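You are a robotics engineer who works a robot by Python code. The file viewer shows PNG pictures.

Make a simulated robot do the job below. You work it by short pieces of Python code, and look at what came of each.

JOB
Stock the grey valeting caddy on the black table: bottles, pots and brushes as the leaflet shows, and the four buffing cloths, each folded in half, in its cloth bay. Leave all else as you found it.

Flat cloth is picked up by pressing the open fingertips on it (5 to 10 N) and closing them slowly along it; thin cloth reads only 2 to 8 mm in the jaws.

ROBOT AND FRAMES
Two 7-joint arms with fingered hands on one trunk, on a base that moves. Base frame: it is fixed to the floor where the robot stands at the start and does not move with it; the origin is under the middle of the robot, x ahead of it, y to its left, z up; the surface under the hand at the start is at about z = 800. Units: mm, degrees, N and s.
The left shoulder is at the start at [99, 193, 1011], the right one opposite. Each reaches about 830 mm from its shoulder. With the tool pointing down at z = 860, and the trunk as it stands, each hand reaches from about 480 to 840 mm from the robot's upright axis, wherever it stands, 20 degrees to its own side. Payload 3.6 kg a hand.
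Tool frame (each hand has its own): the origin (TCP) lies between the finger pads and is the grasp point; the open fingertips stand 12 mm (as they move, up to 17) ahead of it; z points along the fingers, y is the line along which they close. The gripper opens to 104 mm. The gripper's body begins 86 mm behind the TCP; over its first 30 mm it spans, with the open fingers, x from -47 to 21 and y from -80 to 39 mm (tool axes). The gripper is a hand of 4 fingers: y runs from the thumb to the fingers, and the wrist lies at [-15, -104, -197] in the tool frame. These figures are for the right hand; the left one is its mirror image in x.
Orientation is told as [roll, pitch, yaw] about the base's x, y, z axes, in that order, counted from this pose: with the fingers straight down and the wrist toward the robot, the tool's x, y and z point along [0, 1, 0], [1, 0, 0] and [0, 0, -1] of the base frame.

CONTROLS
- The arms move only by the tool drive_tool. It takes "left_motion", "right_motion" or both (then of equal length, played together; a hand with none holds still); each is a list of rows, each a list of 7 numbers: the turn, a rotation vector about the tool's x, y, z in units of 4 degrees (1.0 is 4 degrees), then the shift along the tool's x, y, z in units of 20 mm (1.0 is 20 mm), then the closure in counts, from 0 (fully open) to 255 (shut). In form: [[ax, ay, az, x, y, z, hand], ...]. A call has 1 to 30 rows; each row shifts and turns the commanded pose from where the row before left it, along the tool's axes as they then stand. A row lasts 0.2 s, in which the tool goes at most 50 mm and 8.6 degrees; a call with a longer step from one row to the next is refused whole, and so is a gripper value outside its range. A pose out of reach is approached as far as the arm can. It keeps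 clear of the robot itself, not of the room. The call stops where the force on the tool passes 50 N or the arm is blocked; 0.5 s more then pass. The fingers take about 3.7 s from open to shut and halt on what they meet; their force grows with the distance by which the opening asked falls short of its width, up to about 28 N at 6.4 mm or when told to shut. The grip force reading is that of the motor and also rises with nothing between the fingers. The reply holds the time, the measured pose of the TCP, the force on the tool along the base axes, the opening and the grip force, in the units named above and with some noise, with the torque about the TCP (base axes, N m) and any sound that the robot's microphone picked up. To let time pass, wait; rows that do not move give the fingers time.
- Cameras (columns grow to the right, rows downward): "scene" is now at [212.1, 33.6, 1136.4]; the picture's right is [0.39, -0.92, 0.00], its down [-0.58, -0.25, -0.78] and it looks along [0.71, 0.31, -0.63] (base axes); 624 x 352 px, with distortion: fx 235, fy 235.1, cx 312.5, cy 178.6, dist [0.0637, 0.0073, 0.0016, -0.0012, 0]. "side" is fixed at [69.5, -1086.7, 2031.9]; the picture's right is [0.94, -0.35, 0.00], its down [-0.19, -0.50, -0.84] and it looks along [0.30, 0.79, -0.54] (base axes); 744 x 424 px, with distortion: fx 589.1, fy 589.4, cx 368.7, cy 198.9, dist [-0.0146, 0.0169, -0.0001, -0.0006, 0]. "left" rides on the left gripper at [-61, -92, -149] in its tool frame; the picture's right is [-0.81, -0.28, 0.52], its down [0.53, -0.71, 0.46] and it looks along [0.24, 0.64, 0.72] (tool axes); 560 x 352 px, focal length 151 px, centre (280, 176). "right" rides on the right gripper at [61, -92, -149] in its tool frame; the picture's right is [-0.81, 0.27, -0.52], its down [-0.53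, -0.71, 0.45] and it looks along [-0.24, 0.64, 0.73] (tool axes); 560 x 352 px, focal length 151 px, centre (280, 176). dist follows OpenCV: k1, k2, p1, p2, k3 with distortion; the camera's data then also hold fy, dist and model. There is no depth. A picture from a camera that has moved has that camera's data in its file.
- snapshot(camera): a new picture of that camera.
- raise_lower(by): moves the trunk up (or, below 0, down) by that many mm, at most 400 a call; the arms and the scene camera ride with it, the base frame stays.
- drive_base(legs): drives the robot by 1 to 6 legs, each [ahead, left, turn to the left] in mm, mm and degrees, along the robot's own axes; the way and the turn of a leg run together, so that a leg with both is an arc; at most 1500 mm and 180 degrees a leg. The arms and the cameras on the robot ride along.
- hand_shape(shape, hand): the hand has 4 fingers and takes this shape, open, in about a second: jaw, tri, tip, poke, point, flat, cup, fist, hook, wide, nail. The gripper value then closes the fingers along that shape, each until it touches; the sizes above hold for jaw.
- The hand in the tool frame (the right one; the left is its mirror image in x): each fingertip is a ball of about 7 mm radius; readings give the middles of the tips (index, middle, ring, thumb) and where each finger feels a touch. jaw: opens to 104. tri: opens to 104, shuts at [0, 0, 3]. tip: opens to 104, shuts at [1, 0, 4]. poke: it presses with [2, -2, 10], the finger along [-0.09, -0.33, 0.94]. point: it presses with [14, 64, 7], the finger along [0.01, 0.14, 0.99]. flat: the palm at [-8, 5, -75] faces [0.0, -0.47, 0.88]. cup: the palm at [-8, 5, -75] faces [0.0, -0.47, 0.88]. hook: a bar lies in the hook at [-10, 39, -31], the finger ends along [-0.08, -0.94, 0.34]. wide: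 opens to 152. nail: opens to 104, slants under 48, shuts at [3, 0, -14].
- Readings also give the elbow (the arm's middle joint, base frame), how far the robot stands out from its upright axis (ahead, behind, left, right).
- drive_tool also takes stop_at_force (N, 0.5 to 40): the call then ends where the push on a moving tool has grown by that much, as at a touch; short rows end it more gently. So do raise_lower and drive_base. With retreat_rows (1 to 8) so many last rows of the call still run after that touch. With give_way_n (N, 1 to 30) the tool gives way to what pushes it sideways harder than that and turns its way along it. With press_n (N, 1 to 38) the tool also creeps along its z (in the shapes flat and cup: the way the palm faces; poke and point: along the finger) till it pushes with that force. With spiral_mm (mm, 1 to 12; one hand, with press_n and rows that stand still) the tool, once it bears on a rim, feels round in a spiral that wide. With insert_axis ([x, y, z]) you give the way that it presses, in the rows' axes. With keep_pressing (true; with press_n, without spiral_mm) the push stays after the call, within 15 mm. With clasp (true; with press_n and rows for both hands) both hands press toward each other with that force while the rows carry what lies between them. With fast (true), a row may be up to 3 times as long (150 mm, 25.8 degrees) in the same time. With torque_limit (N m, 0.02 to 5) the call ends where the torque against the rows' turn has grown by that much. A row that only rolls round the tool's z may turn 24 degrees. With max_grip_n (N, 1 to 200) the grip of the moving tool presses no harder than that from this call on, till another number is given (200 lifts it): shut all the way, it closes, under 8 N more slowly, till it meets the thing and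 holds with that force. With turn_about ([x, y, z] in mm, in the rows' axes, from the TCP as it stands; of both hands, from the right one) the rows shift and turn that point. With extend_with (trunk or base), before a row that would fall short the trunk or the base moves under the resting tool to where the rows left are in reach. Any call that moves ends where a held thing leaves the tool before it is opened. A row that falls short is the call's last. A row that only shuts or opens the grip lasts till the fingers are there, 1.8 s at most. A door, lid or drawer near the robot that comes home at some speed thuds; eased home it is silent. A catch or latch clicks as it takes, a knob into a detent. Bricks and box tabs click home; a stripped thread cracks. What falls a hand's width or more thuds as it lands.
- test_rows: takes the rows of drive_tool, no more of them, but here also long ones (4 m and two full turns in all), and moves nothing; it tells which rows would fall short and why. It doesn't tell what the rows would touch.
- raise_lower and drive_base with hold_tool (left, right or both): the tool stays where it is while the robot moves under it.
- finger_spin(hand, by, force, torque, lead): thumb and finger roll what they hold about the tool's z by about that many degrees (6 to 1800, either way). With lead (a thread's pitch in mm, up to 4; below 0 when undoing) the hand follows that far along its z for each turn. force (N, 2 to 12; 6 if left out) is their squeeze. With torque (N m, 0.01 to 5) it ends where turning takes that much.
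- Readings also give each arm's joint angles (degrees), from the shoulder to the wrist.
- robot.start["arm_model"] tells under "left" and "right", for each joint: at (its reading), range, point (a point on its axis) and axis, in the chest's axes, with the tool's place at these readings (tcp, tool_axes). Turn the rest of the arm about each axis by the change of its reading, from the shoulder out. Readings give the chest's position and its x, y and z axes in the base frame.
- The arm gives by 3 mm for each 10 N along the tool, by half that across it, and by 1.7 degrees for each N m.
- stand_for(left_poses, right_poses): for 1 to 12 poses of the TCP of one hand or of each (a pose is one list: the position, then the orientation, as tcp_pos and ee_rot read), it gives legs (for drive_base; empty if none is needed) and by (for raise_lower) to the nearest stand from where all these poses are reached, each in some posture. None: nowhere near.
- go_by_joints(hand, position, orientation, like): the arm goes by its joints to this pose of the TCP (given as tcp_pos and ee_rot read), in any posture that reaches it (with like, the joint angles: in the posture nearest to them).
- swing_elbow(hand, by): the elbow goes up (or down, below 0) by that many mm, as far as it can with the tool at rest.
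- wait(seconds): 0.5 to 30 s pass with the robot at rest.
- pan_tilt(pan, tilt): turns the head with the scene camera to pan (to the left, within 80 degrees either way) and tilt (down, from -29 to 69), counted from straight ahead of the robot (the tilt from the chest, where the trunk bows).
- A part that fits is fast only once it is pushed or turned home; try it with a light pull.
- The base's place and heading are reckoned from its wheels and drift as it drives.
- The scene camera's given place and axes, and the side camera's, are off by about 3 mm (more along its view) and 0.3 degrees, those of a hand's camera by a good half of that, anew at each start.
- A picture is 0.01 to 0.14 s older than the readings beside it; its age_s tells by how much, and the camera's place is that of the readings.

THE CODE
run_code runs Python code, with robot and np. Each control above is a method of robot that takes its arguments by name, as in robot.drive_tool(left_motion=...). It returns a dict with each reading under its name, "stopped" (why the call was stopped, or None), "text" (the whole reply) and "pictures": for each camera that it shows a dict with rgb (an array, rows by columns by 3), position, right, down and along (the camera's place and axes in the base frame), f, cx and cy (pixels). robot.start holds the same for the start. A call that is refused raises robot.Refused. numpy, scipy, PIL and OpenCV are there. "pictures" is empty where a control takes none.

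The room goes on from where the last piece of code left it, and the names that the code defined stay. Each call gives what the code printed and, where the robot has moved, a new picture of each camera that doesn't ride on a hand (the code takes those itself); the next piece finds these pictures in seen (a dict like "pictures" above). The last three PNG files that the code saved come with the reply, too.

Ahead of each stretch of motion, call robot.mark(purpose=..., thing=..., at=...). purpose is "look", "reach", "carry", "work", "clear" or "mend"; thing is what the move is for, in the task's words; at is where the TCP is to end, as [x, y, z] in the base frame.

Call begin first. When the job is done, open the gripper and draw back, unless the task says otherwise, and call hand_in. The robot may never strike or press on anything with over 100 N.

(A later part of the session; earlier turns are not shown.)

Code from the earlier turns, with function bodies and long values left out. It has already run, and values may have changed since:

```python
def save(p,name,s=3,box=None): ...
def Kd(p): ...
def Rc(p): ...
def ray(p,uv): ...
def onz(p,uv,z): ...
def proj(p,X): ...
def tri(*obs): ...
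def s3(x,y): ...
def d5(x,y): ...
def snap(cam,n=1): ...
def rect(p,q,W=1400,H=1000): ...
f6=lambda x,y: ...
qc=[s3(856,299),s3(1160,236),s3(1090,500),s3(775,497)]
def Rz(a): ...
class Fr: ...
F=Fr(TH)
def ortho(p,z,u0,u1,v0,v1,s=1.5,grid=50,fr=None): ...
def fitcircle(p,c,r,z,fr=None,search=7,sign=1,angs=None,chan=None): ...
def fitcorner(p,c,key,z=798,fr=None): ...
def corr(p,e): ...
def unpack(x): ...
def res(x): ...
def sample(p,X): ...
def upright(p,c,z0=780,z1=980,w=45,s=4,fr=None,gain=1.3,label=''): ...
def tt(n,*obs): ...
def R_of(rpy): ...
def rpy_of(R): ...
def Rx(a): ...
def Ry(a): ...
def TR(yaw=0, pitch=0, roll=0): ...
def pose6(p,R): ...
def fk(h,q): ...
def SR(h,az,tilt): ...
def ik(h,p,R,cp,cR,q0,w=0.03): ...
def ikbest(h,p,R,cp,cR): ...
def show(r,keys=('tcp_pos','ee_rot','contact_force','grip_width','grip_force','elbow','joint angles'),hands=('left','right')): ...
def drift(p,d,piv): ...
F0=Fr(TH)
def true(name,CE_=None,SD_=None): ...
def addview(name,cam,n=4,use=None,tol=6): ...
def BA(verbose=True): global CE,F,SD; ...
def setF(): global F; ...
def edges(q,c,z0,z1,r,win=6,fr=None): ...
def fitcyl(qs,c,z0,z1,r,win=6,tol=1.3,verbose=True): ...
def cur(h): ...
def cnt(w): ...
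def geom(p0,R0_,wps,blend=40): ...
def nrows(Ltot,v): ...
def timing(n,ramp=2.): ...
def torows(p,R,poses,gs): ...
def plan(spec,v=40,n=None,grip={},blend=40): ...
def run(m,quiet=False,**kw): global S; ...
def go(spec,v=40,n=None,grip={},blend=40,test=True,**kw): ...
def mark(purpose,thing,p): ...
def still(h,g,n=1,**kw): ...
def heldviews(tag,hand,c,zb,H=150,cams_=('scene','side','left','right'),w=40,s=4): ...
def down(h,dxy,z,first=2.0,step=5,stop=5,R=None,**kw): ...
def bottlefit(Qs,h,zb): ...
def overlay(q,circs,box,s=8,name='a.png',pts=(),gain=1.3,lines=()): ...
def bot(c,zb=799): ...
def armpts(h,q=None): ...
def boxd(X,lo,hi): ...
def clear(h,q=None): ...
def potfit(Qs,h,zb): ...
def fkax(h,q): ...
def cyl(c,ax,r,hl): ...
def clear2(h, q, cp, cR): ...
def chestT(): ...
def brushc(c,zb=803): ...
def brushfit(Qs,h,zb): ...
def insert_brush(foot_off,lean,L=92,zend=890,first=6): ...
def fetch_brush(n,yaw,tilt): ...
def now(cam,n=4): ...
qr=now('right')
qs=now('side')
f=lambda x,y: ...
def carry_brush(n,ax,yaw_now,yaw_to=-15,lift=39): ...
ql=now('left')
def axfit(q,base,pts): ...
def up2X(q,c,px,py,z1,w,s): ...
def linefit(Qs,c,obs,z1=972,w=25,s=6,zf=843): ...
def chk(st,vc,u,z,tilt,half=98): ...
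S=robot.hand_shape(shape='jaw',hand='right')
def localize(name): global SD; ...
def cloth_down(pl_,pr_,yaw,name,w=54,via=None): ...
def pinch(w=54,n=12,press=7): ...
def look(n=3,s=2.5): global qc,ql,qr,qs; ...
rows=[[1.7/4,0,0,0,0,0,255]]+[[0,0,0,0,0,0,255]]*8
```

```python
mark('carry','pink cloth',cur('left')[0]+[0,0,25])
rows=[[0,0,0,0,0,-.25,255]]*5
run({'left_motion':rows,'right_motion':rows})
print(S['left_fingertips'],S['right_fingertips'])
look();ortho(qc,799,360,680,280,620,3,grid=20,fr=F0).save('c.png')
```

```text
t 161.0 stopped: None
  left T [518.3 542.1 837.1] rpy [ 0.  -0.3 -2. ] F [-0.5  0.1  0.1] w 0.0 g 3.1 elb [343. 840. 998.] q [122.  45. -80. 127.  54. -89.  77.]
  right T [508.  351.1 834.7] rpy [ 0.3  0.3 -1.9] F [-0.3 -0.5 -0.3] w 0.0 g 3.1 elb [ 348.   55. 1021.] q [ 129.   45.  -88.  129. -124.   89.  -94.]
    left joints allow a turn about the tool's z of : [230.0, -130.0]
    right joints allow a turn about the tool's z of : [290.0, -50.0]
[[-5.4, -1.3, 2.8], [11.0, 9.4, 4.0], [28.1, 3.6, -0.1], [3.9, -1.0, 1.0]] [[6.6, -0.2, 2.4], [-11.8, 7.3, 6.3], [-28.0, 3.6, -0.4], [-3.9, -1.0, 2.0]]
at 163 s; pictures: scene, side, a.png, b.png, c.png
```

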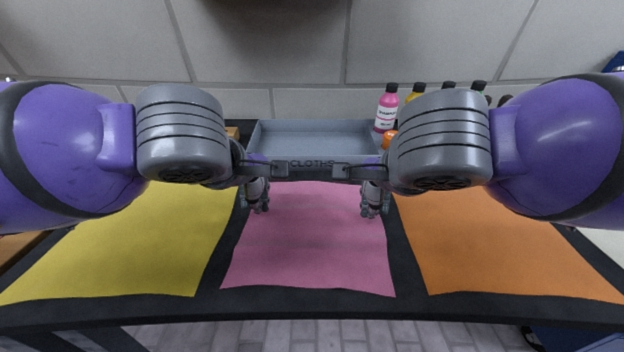

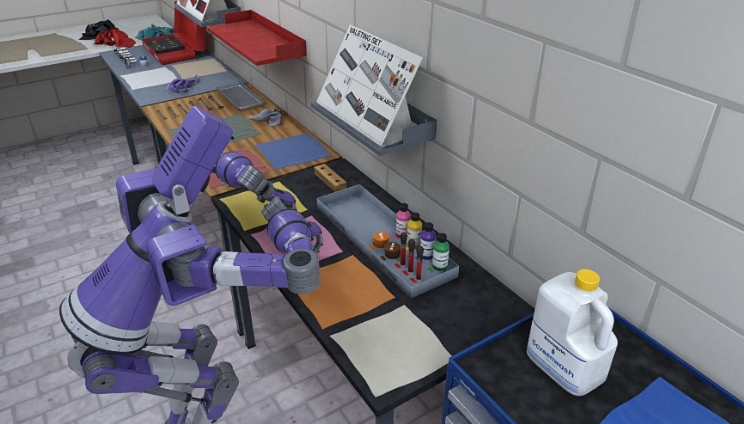

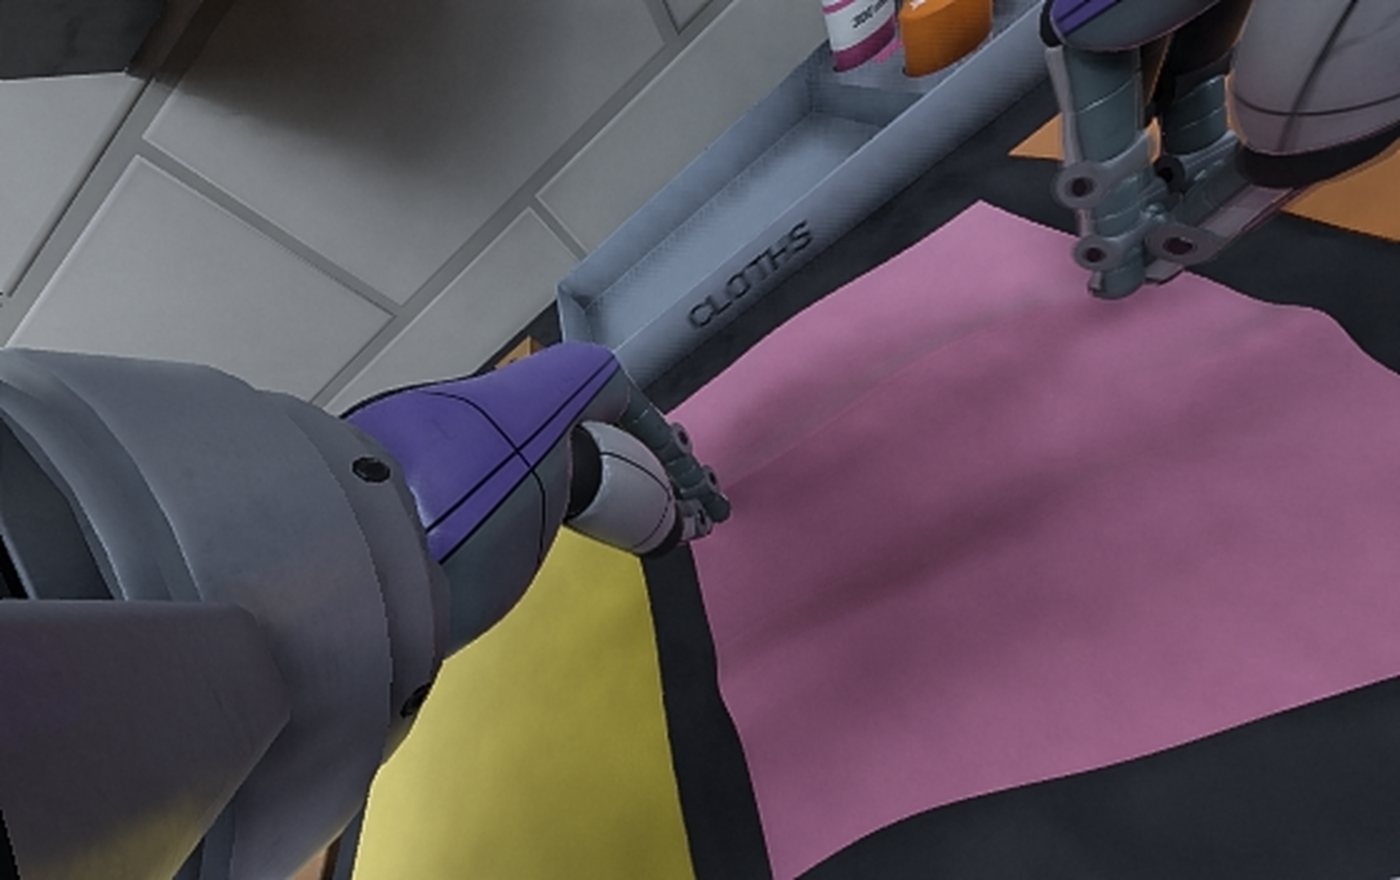

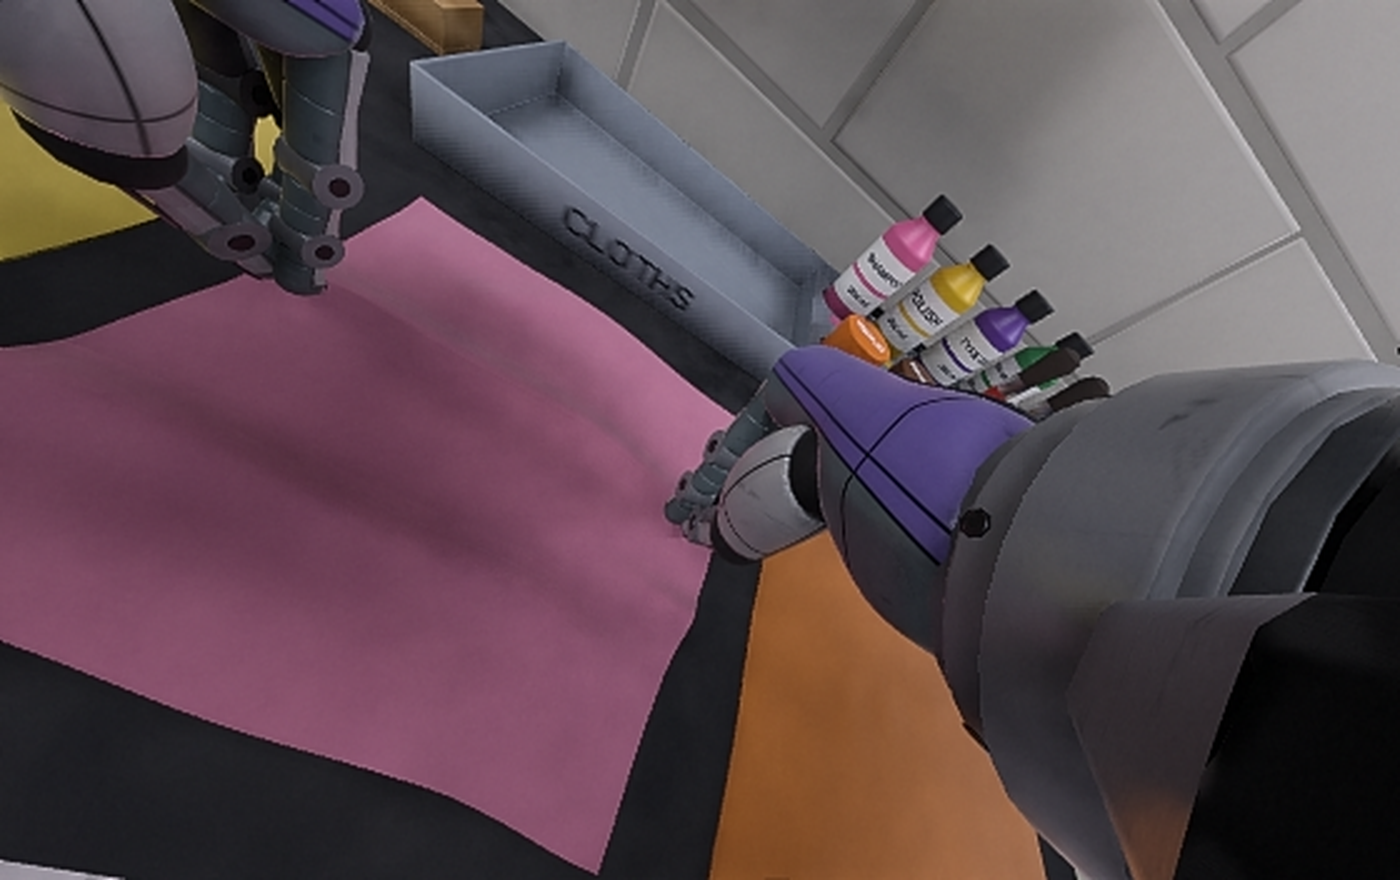

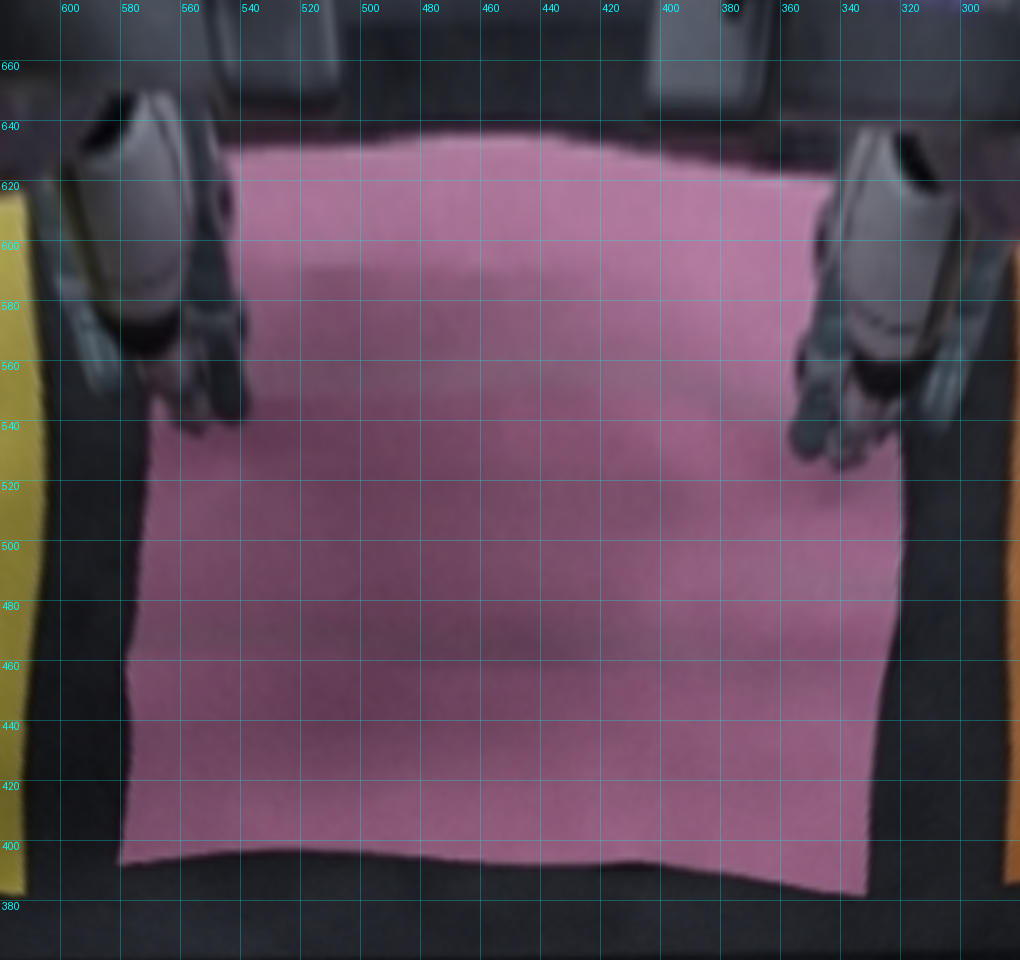

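```python
mark('mend','pink cloth',(514,540,811))
still2=lambda g,n=1,**kw: run({'left_motion':[[0,0,0,0,0,0,float(g)]]*n,'right_motion':[[0,0,0,0,0,0,float(g)]]*n},**kw)
still2(0,1,quiet=True)
R=TR(-2.2,0.2)
go({'left':[((514,538,816),R)],'right':[((504,352,815),R)]},n=9,grip={'left':0,'right':0},quiet=True)
print(S['left_grip_width'],S['right_grip_width'])
still2(0,5,press_n=8)
def loadpos():
    for h in('left','right'):
        Fh=np.array(S[h+'_contact_force'])@F.R;T=np.array(S[h+'_wrist_torque'])@F.R*1000
        print(h,'load at du %.0f dv %.0f'%(-T[1]/Fh[2],T[0]/Fh[2]),S[h+'_fingertips'],S.get(h+'_touch'))
loadpos()
```

```text
98.3 98.9
t 168.4 stopped: None
  left T [514.6 537.7 812.2] rpy [ 0.  -1.  -1.9] F [-2.6  0.4  8.7] w 98.0 g 0.0 elb [343. 837. 983.] q [119.  44. -82. 128.  49. -88.  80.]
  right T [503.8 352.1 810.2] rpy [ 0.3 -0.5 -2. ] F [-0.8 -1.   7.6] w 98.0 g 0.1 elb [ 348.   55. 1007.] q [ 126.   45.  -90.  130. -129.   88.  -92.]
    left_mean force : [-1.43, 0.0, 4.99]
    right_mean force : [-0.6, -0.62, 4.66]
    left joints allow a turn about the tool's z of : [230.0, -100.0]
    right joints allow a turn about the tool's z of : [290.0, -60.0]
left load at du 59 dv 9 [[-5.7, 57.9, 2.8], [11.1, 58.1, 4.0], [27.4, 59.0, -0.2], [-0.3, -58.5, 2.8]] None
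right load at du 44 dv -14 [[5.9, 58.2, 2.6], [-11.2, 60.2, 3.0], [-28.4, 59.0, -0.1], [-0.3, -60.4, 1.2]] None
at 168 s; pictures: scene, side
```

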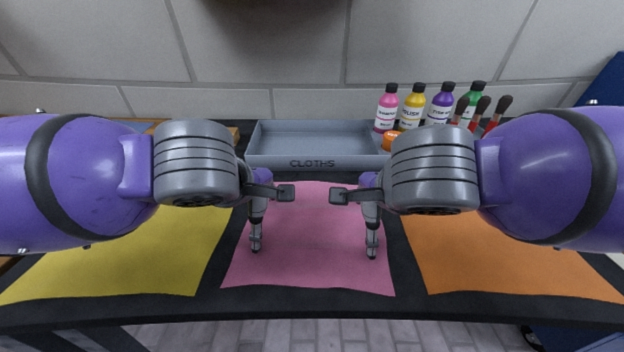

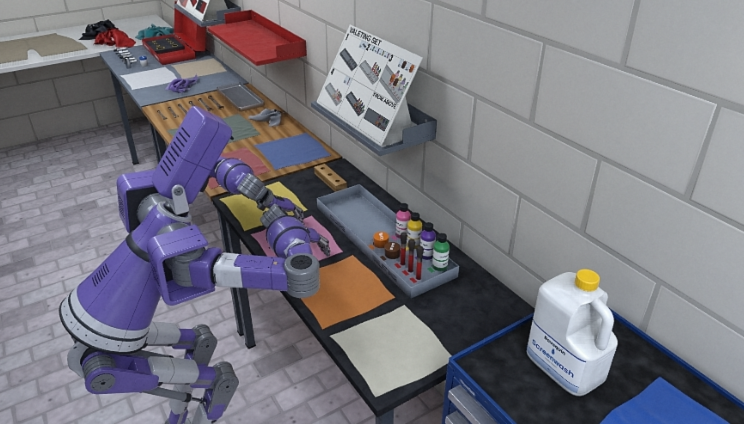

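```python
run({'left_motion':[[-1.1/4,0,0,0,0,0,0]]+[[0]*7]*3,'right_motion':[[-.7/4,0,0,0,0,0,0]]+[[0]*7]*3},press_n=9)
loadpos()
look();ortho(qc,799,360,680,280,620,3,grid=20,fr=F0).save('c.png')
```

```text
t 169.7 stopped: None
  left T [514.5 538.1 812. ] rpy [ 0.  -1.6 -2. ] F [-1.3  0.2  9.4] w 98.6 g 0.0 elb [342. 838. 982.] q [119.  44. -82. 128.  48. -88.  80.]
  right T [503.7 352.4 809.8] rpy [-0.1 -1.1 -2.2] F [-0.5 -0.8  8.4] w 96.3 g 0.1 elb [ 349.   56. 1006.] q [ 126.   45.  -90.  131. -130.   89.  -91.]
    left_mean force : [-2.05, 0.33, 9.51]
    right_mean force : [-0.86, -1.27, 8.29]
    left joints allow a turn about the tool's z of : [230.0, -100.0]
    right joints allow a turn about the tool's z of : [290.0, -60.0]
left load at du -0 dv 10 [[-5.7, 57.9, 2.8], [11.1, 58.1, 4.0], [27.4, 59.0, -0.2], [0.8, -59.6, 1.5]] None
right load at du 21 dv -3 [[5.9, 58.2, 2.6], [-11.2, 60.2, 3.0], [-28.4, 59.0, -0.1], [-0.3, -60.4, 1.2]] None
at 172 s; pictures: scene, side, a.png, b.png, c.png
```

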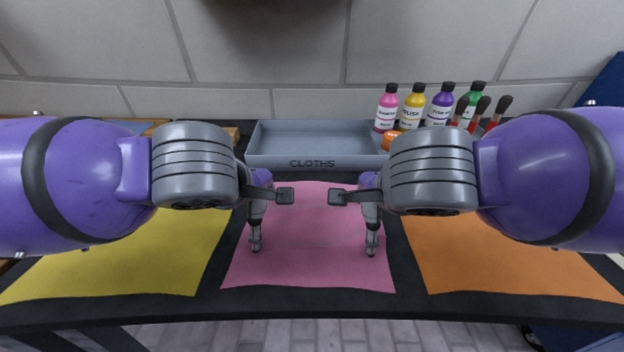

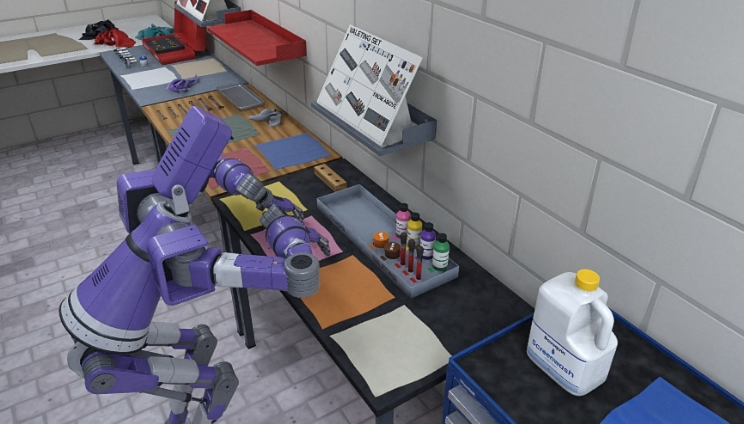

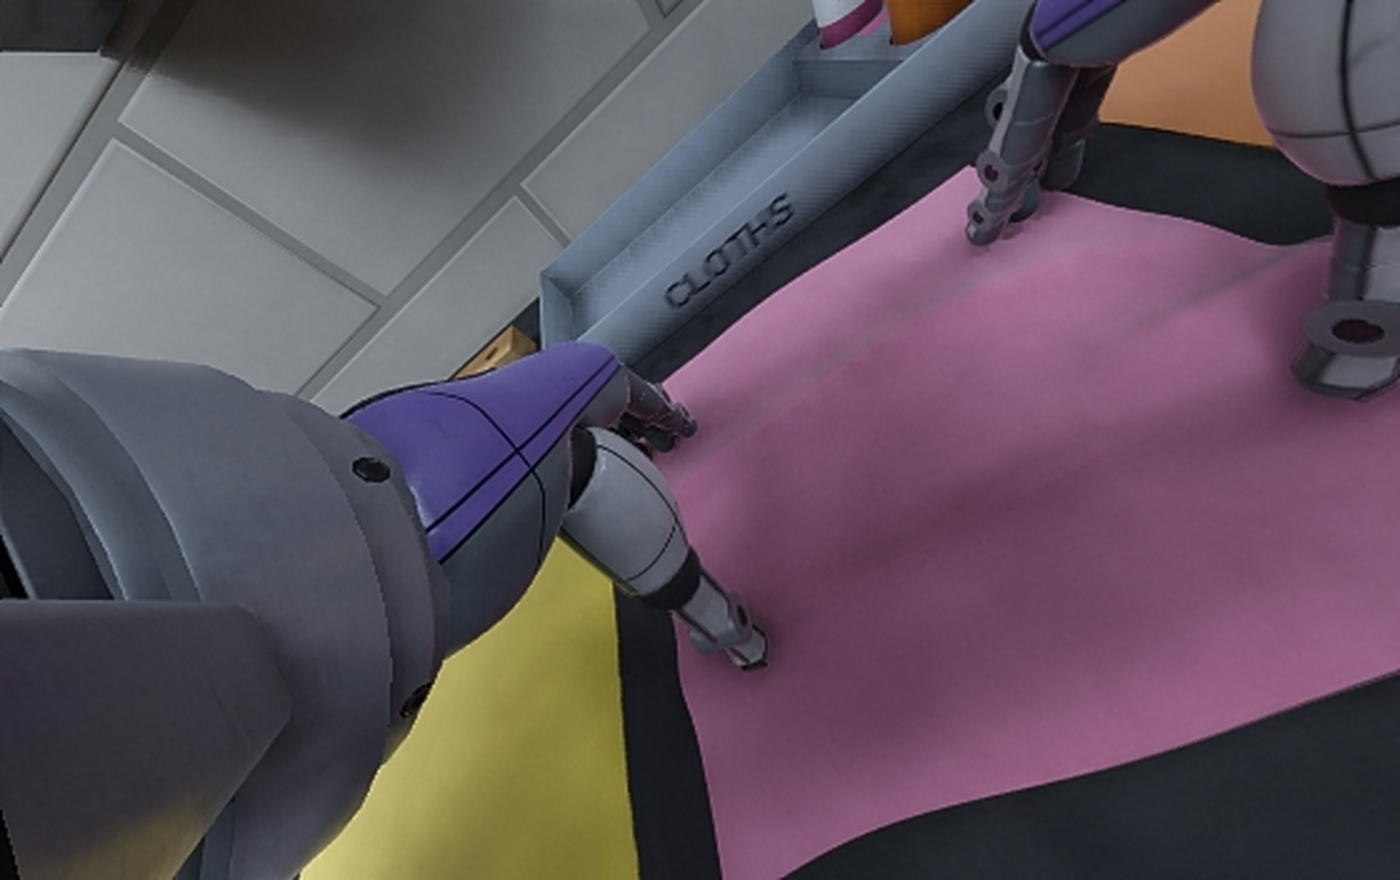

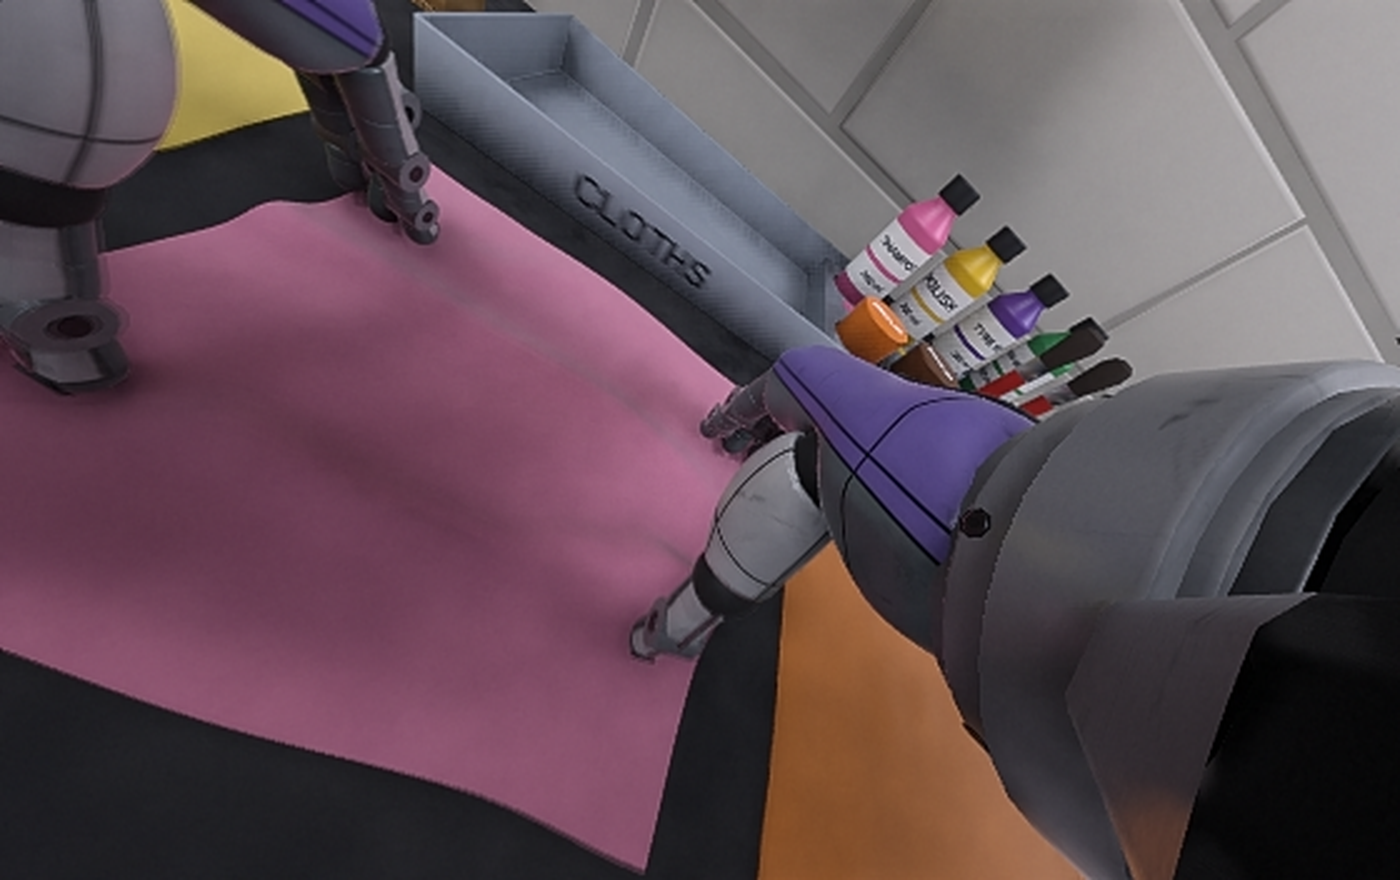

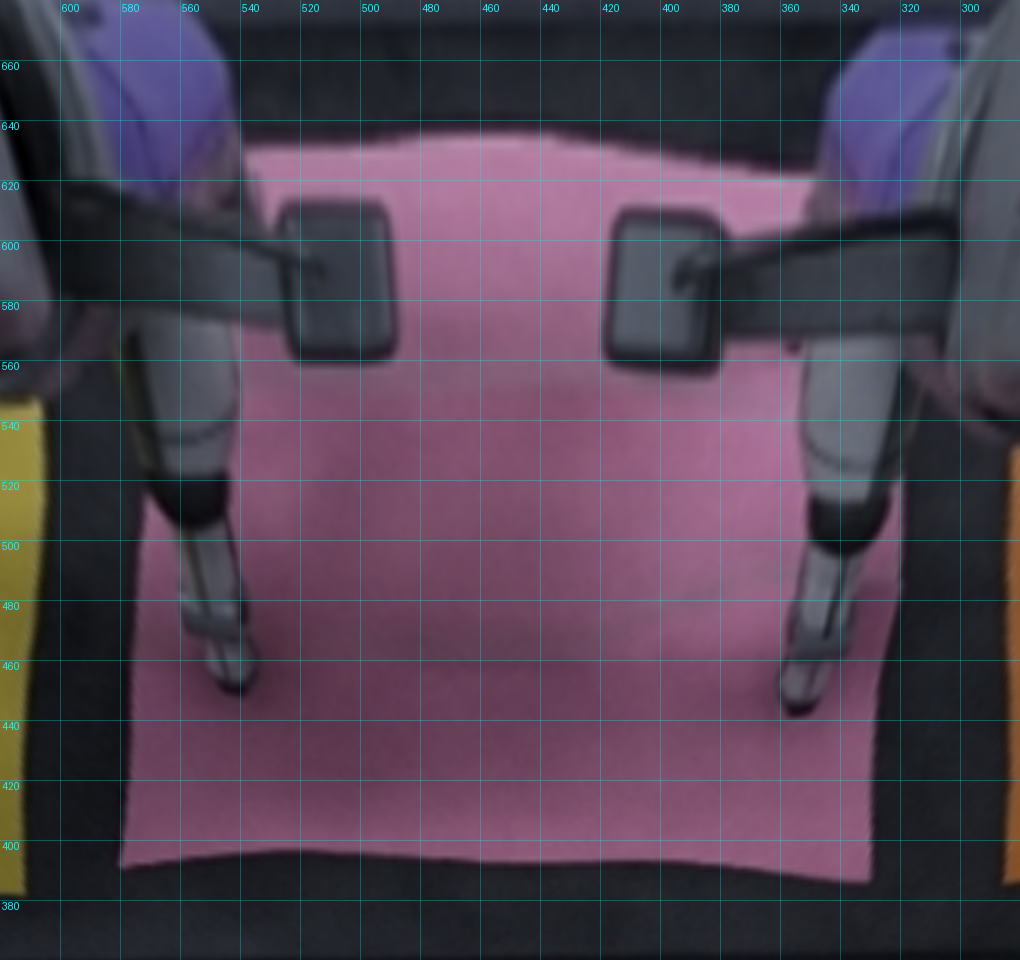

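```python
still2(255,14,press_n=9)
loadpos()
look();ortho(qc,799,360,680,280,620,3,grid=20,fr=F0).save('c.png')
```

```text
t 180.1 stopped: None
  left T [515.6 537.  813.6] rpy [ 0.  -1.6 -2.1] F [ 2.  -0.8  9.3] w 3.2 g 28.0 elb [342. 838. 982.] q [119.  44. -82. 128.  49. -88.  79.]
  right T [504.4 351.5 812.3] rpy [ 0.1 -0.7 -2.2] F [ 0.8 -2.7  9.7] w 5.2 g 27.9 elb [ 349.   55. 1007.] q [ 126.   45.  -90.  130. -129.   89.  -92.]
    left_mean force : [1.26, -0.34, 9.38]
    right_mean force : [1.4, -1.35, 9.51]
    left joints allow a turn about the tool's z of : [230.0, -100.0]
    right joints allow a turn about the tool's z of : [290.0, -60.0]
left load at du 11 dv 7 [[-7.8, 4.6, 4.5], [9.6, 9.9, 2.1], [27.2, 1.8, 0.9], [0.7, -4.1, 0.8]] None
right load at du 6 dv 2 [[7.3, 3.0, 4.5], [-11.3, 13.3, 0.9], [-26.3, 0.9, 1.0], [-0.3, -6.3, -0.4]] None
at 183 s; pictures: scene, side, a.png, b.png, c.png
```

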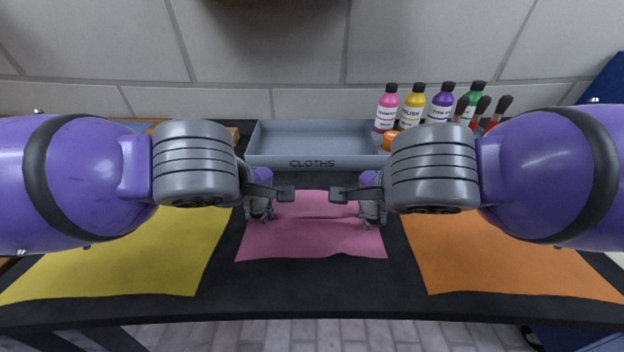

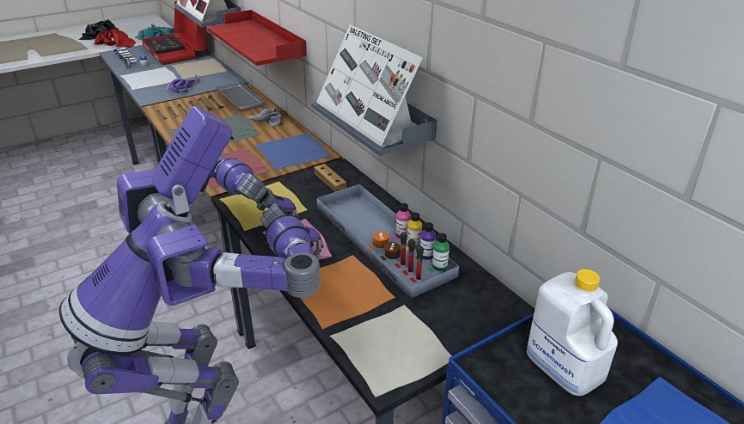

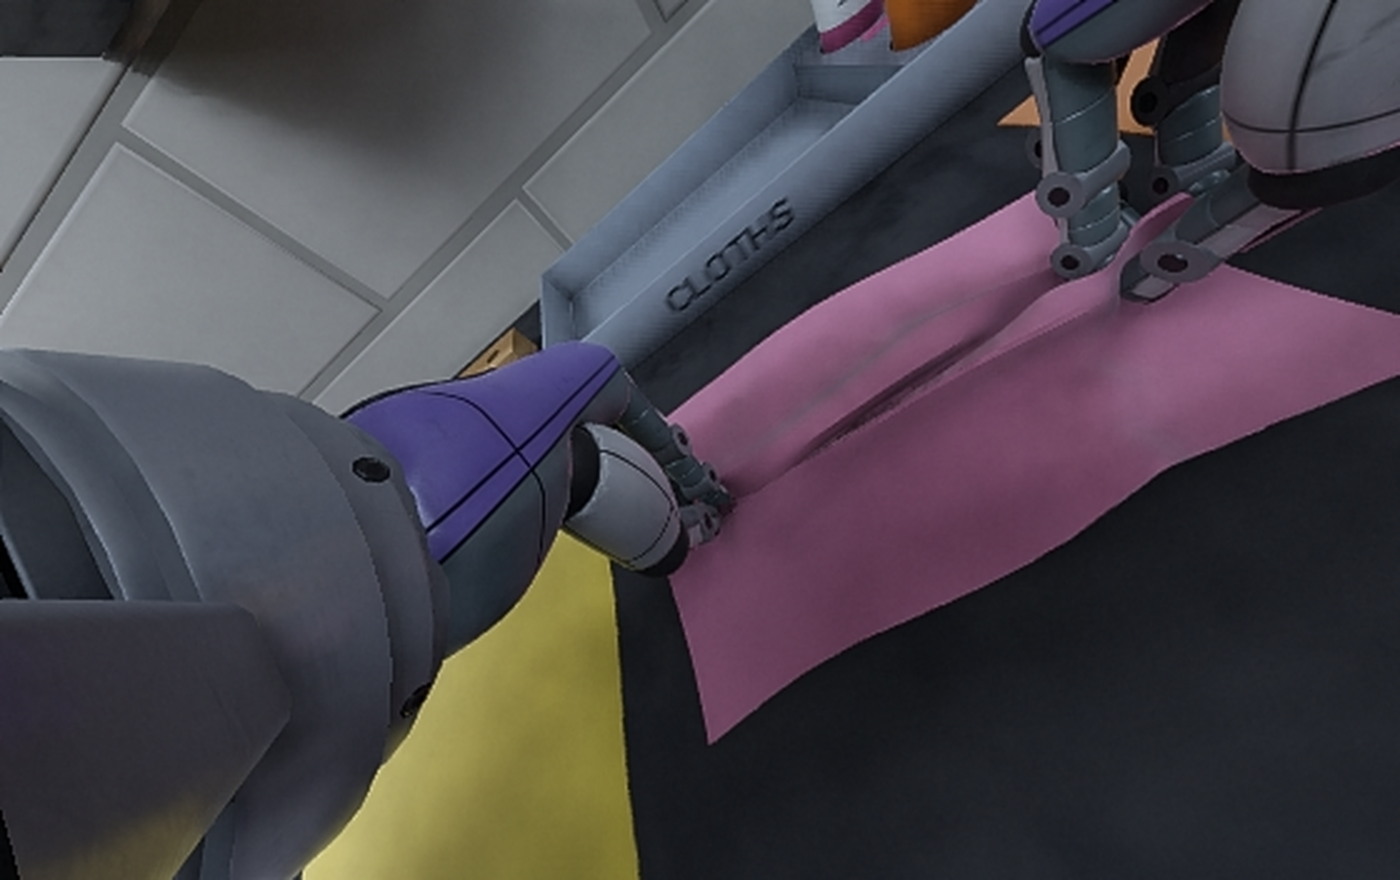

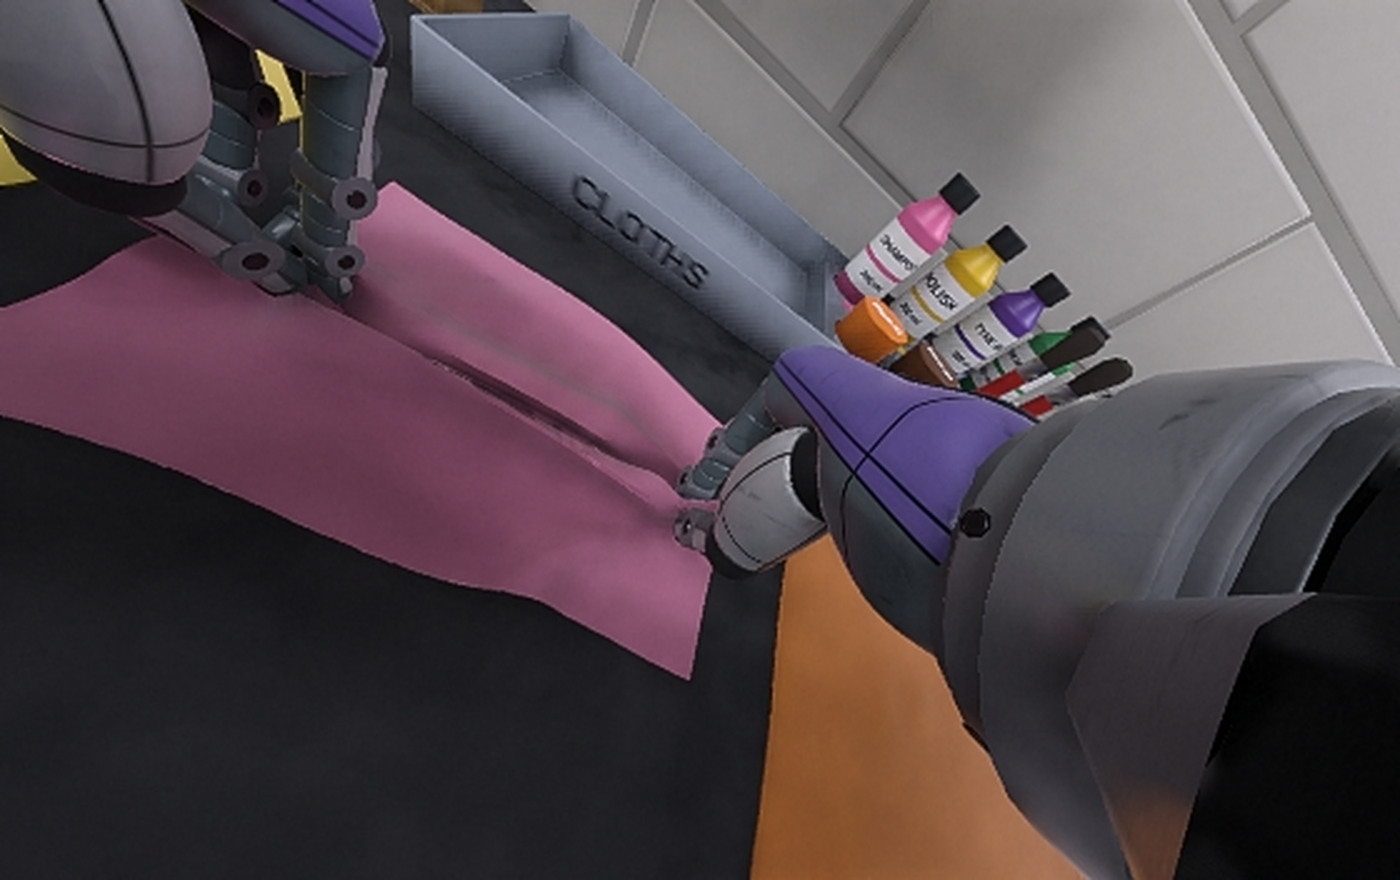

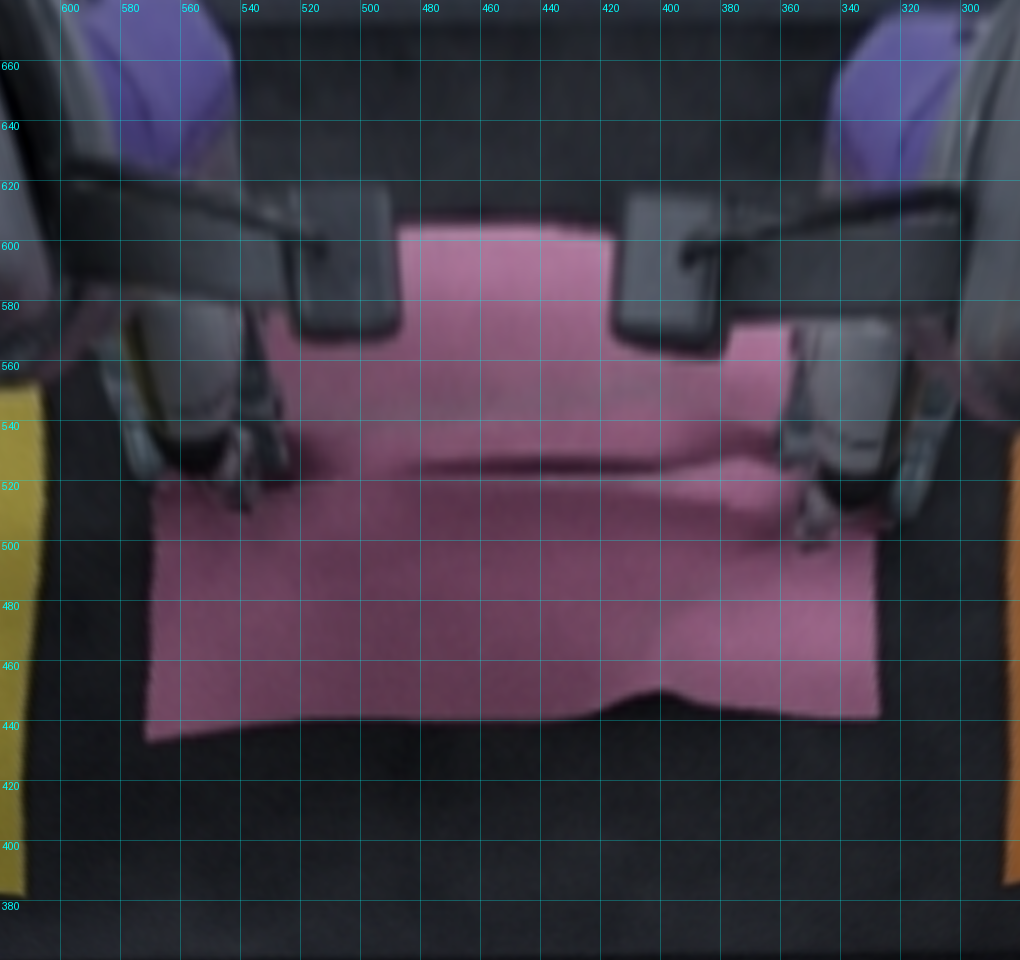

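```python
pL,RL=cur('left');pR,RR=cur('right')
mark('carry','pink cloth',pL+[0,0,130])
go({'left':[(pL+[0,0,130],RL)],'right':[(pR+[0,0,130],RR)]},v=16)
print(S['left_fingertips'],S['right_fingertips'])
look();save(qc,'c.png',4,(180,80,450,300))
```

```text
t 185.4 stopped: None
  left T [515.8 538.  938.2] rpy [ 0.  -1.  -2.1] F [-0.5 -0.2 -0.2] w 2.0 g 27.6 elb [ 351.  827. 1044.] q [132.  42. -71. 123.  68. -98.  73.]
  right T [503.8 352.  938.5] rpy [-0.  -0.2 -2.1] F [-0.1  0.1  0.1] w 4.6 g 28.2 elb [ 348.   63. 1069.] q [ 139.   43.  -78.  125. -109.   98.  -99.]
    left joints allow a turn about the tool's z of : [210.0, -130.0]
    right joints allow a turn about the tool's z of : [290.0, -60.0]
[[-7.8, 4.6, 4.5], [10.5, 9.5, 1.3], [27.7, -0.6, 1.5], [0.8, -4.4, 0.3]] [[6.7, 3.8, 4.6], [-10.9, 11.6, 1.6], [-26.3, 0.9, 1.0], [-0.3, -6.3, -0.4]]
at 186 s; pictures: scene, side, a.png, b.png, c.png
```

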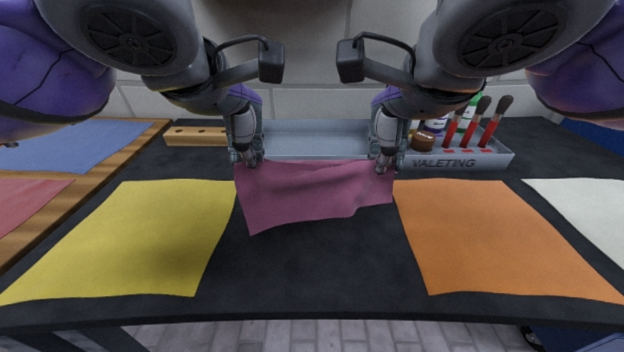

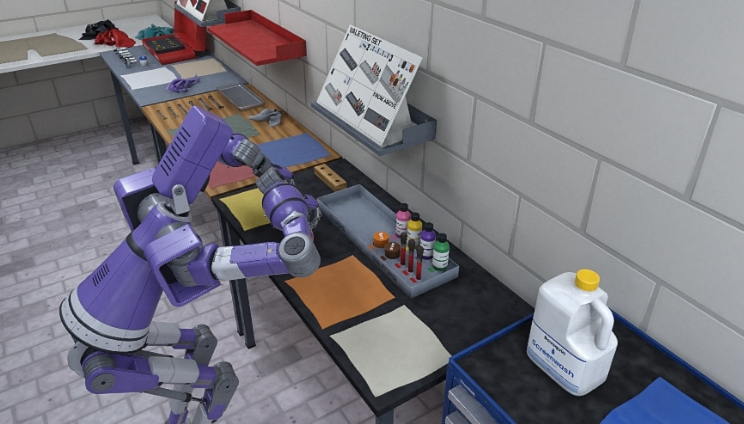

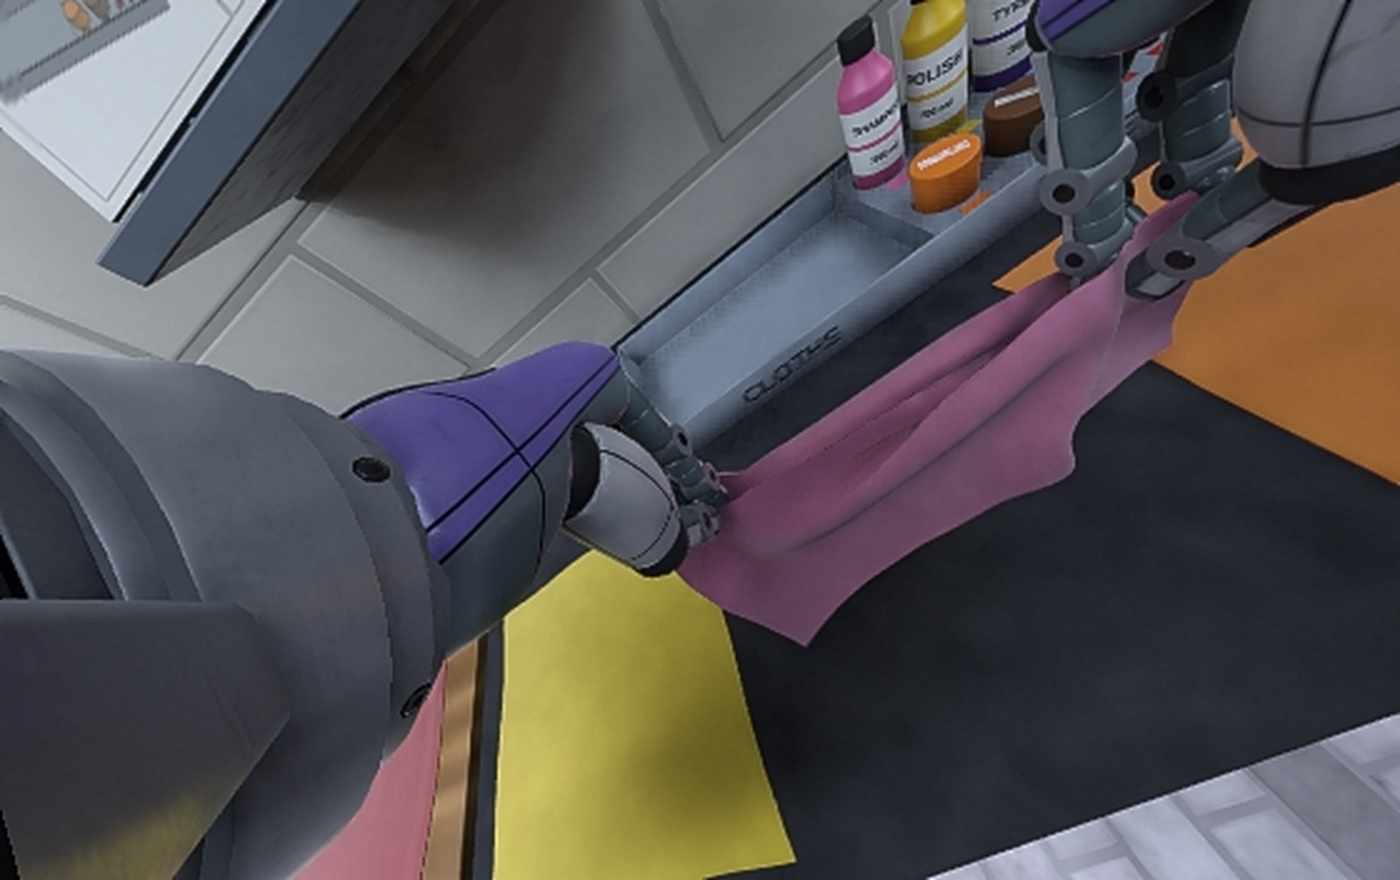

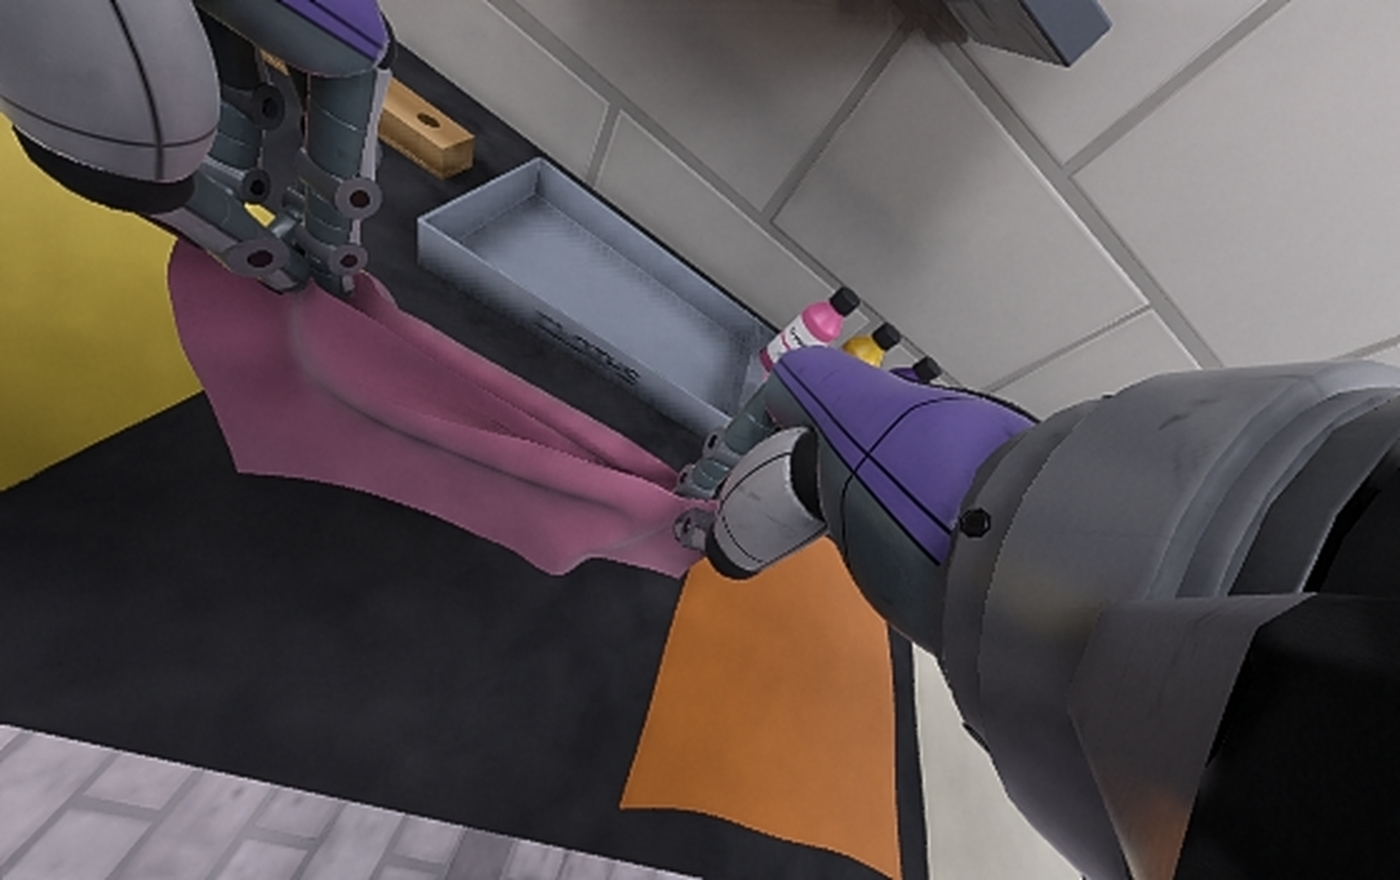

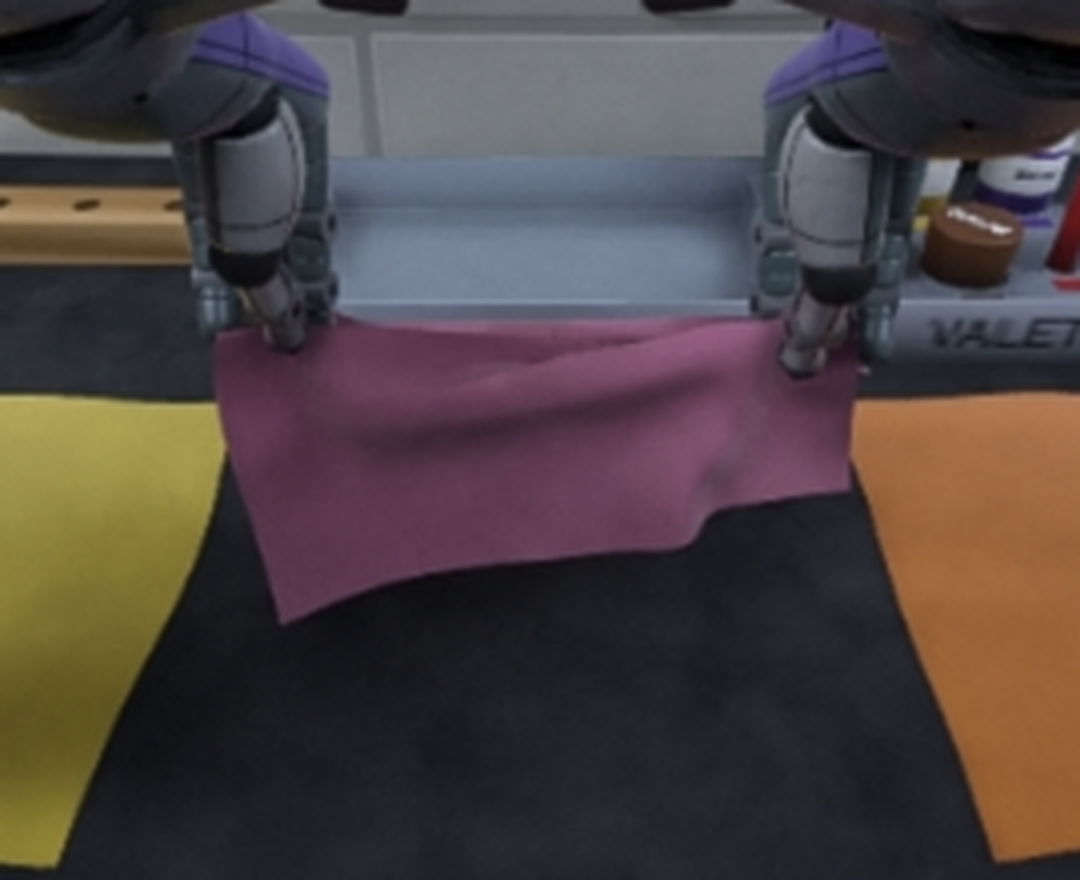

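```python
g4=lambda x,y:(180+(x+.5)/4-.5,80+(y+.5)/4-.5);g25=lambda x,y:((x+.5)/2.5-.5,(y+.5)/2.5-.5)
def T3(n,*o):
    X,e=tri(*o);print(n,F0.t(X),e);return F0.t(X)
T3('near-left corner',(qc,g4(283,624)),(ql,g25(807,646)),(qr,g25(237,470)))
T3('near-right corner',(qc,g4(850,489)),(ql,g25(1172,343)),(qr,g25(683,578)))
T3('wave',(qc,g4(690,545)),(ql,g25(1074,468)),(qr,g25(558,575)))
save(qs,'a.png',8,(230,160,350,290))
def zoom(q,box,name,s=7,gain=1.5):
    save(np.clip(q['rgb']*gain,0,255).astype(np.uint8),name,s,box)
zoom(ql,(370,40,520,190),'b.png');zoom(qr,(50,50,200,200),'c.png')
```

```text
near-left corner [468.1 550.8 818.4] [array([-0.4, -0.1]), array([0.3, 0.1]), array([0.5, 0. ])]
near-right corner [502.1 315.6 863.7] [array([0.9, 0.1]), array([ 0.9, -0.8]), array([-1.3, -0.6])]
wave [474.9 385.6 859.1] [array([-0.2,  0.1]), array([0.9, 0.5]), array([ 0.4, -0.6])]
at 186 s; pictures: a.png, b.png, c.png
```

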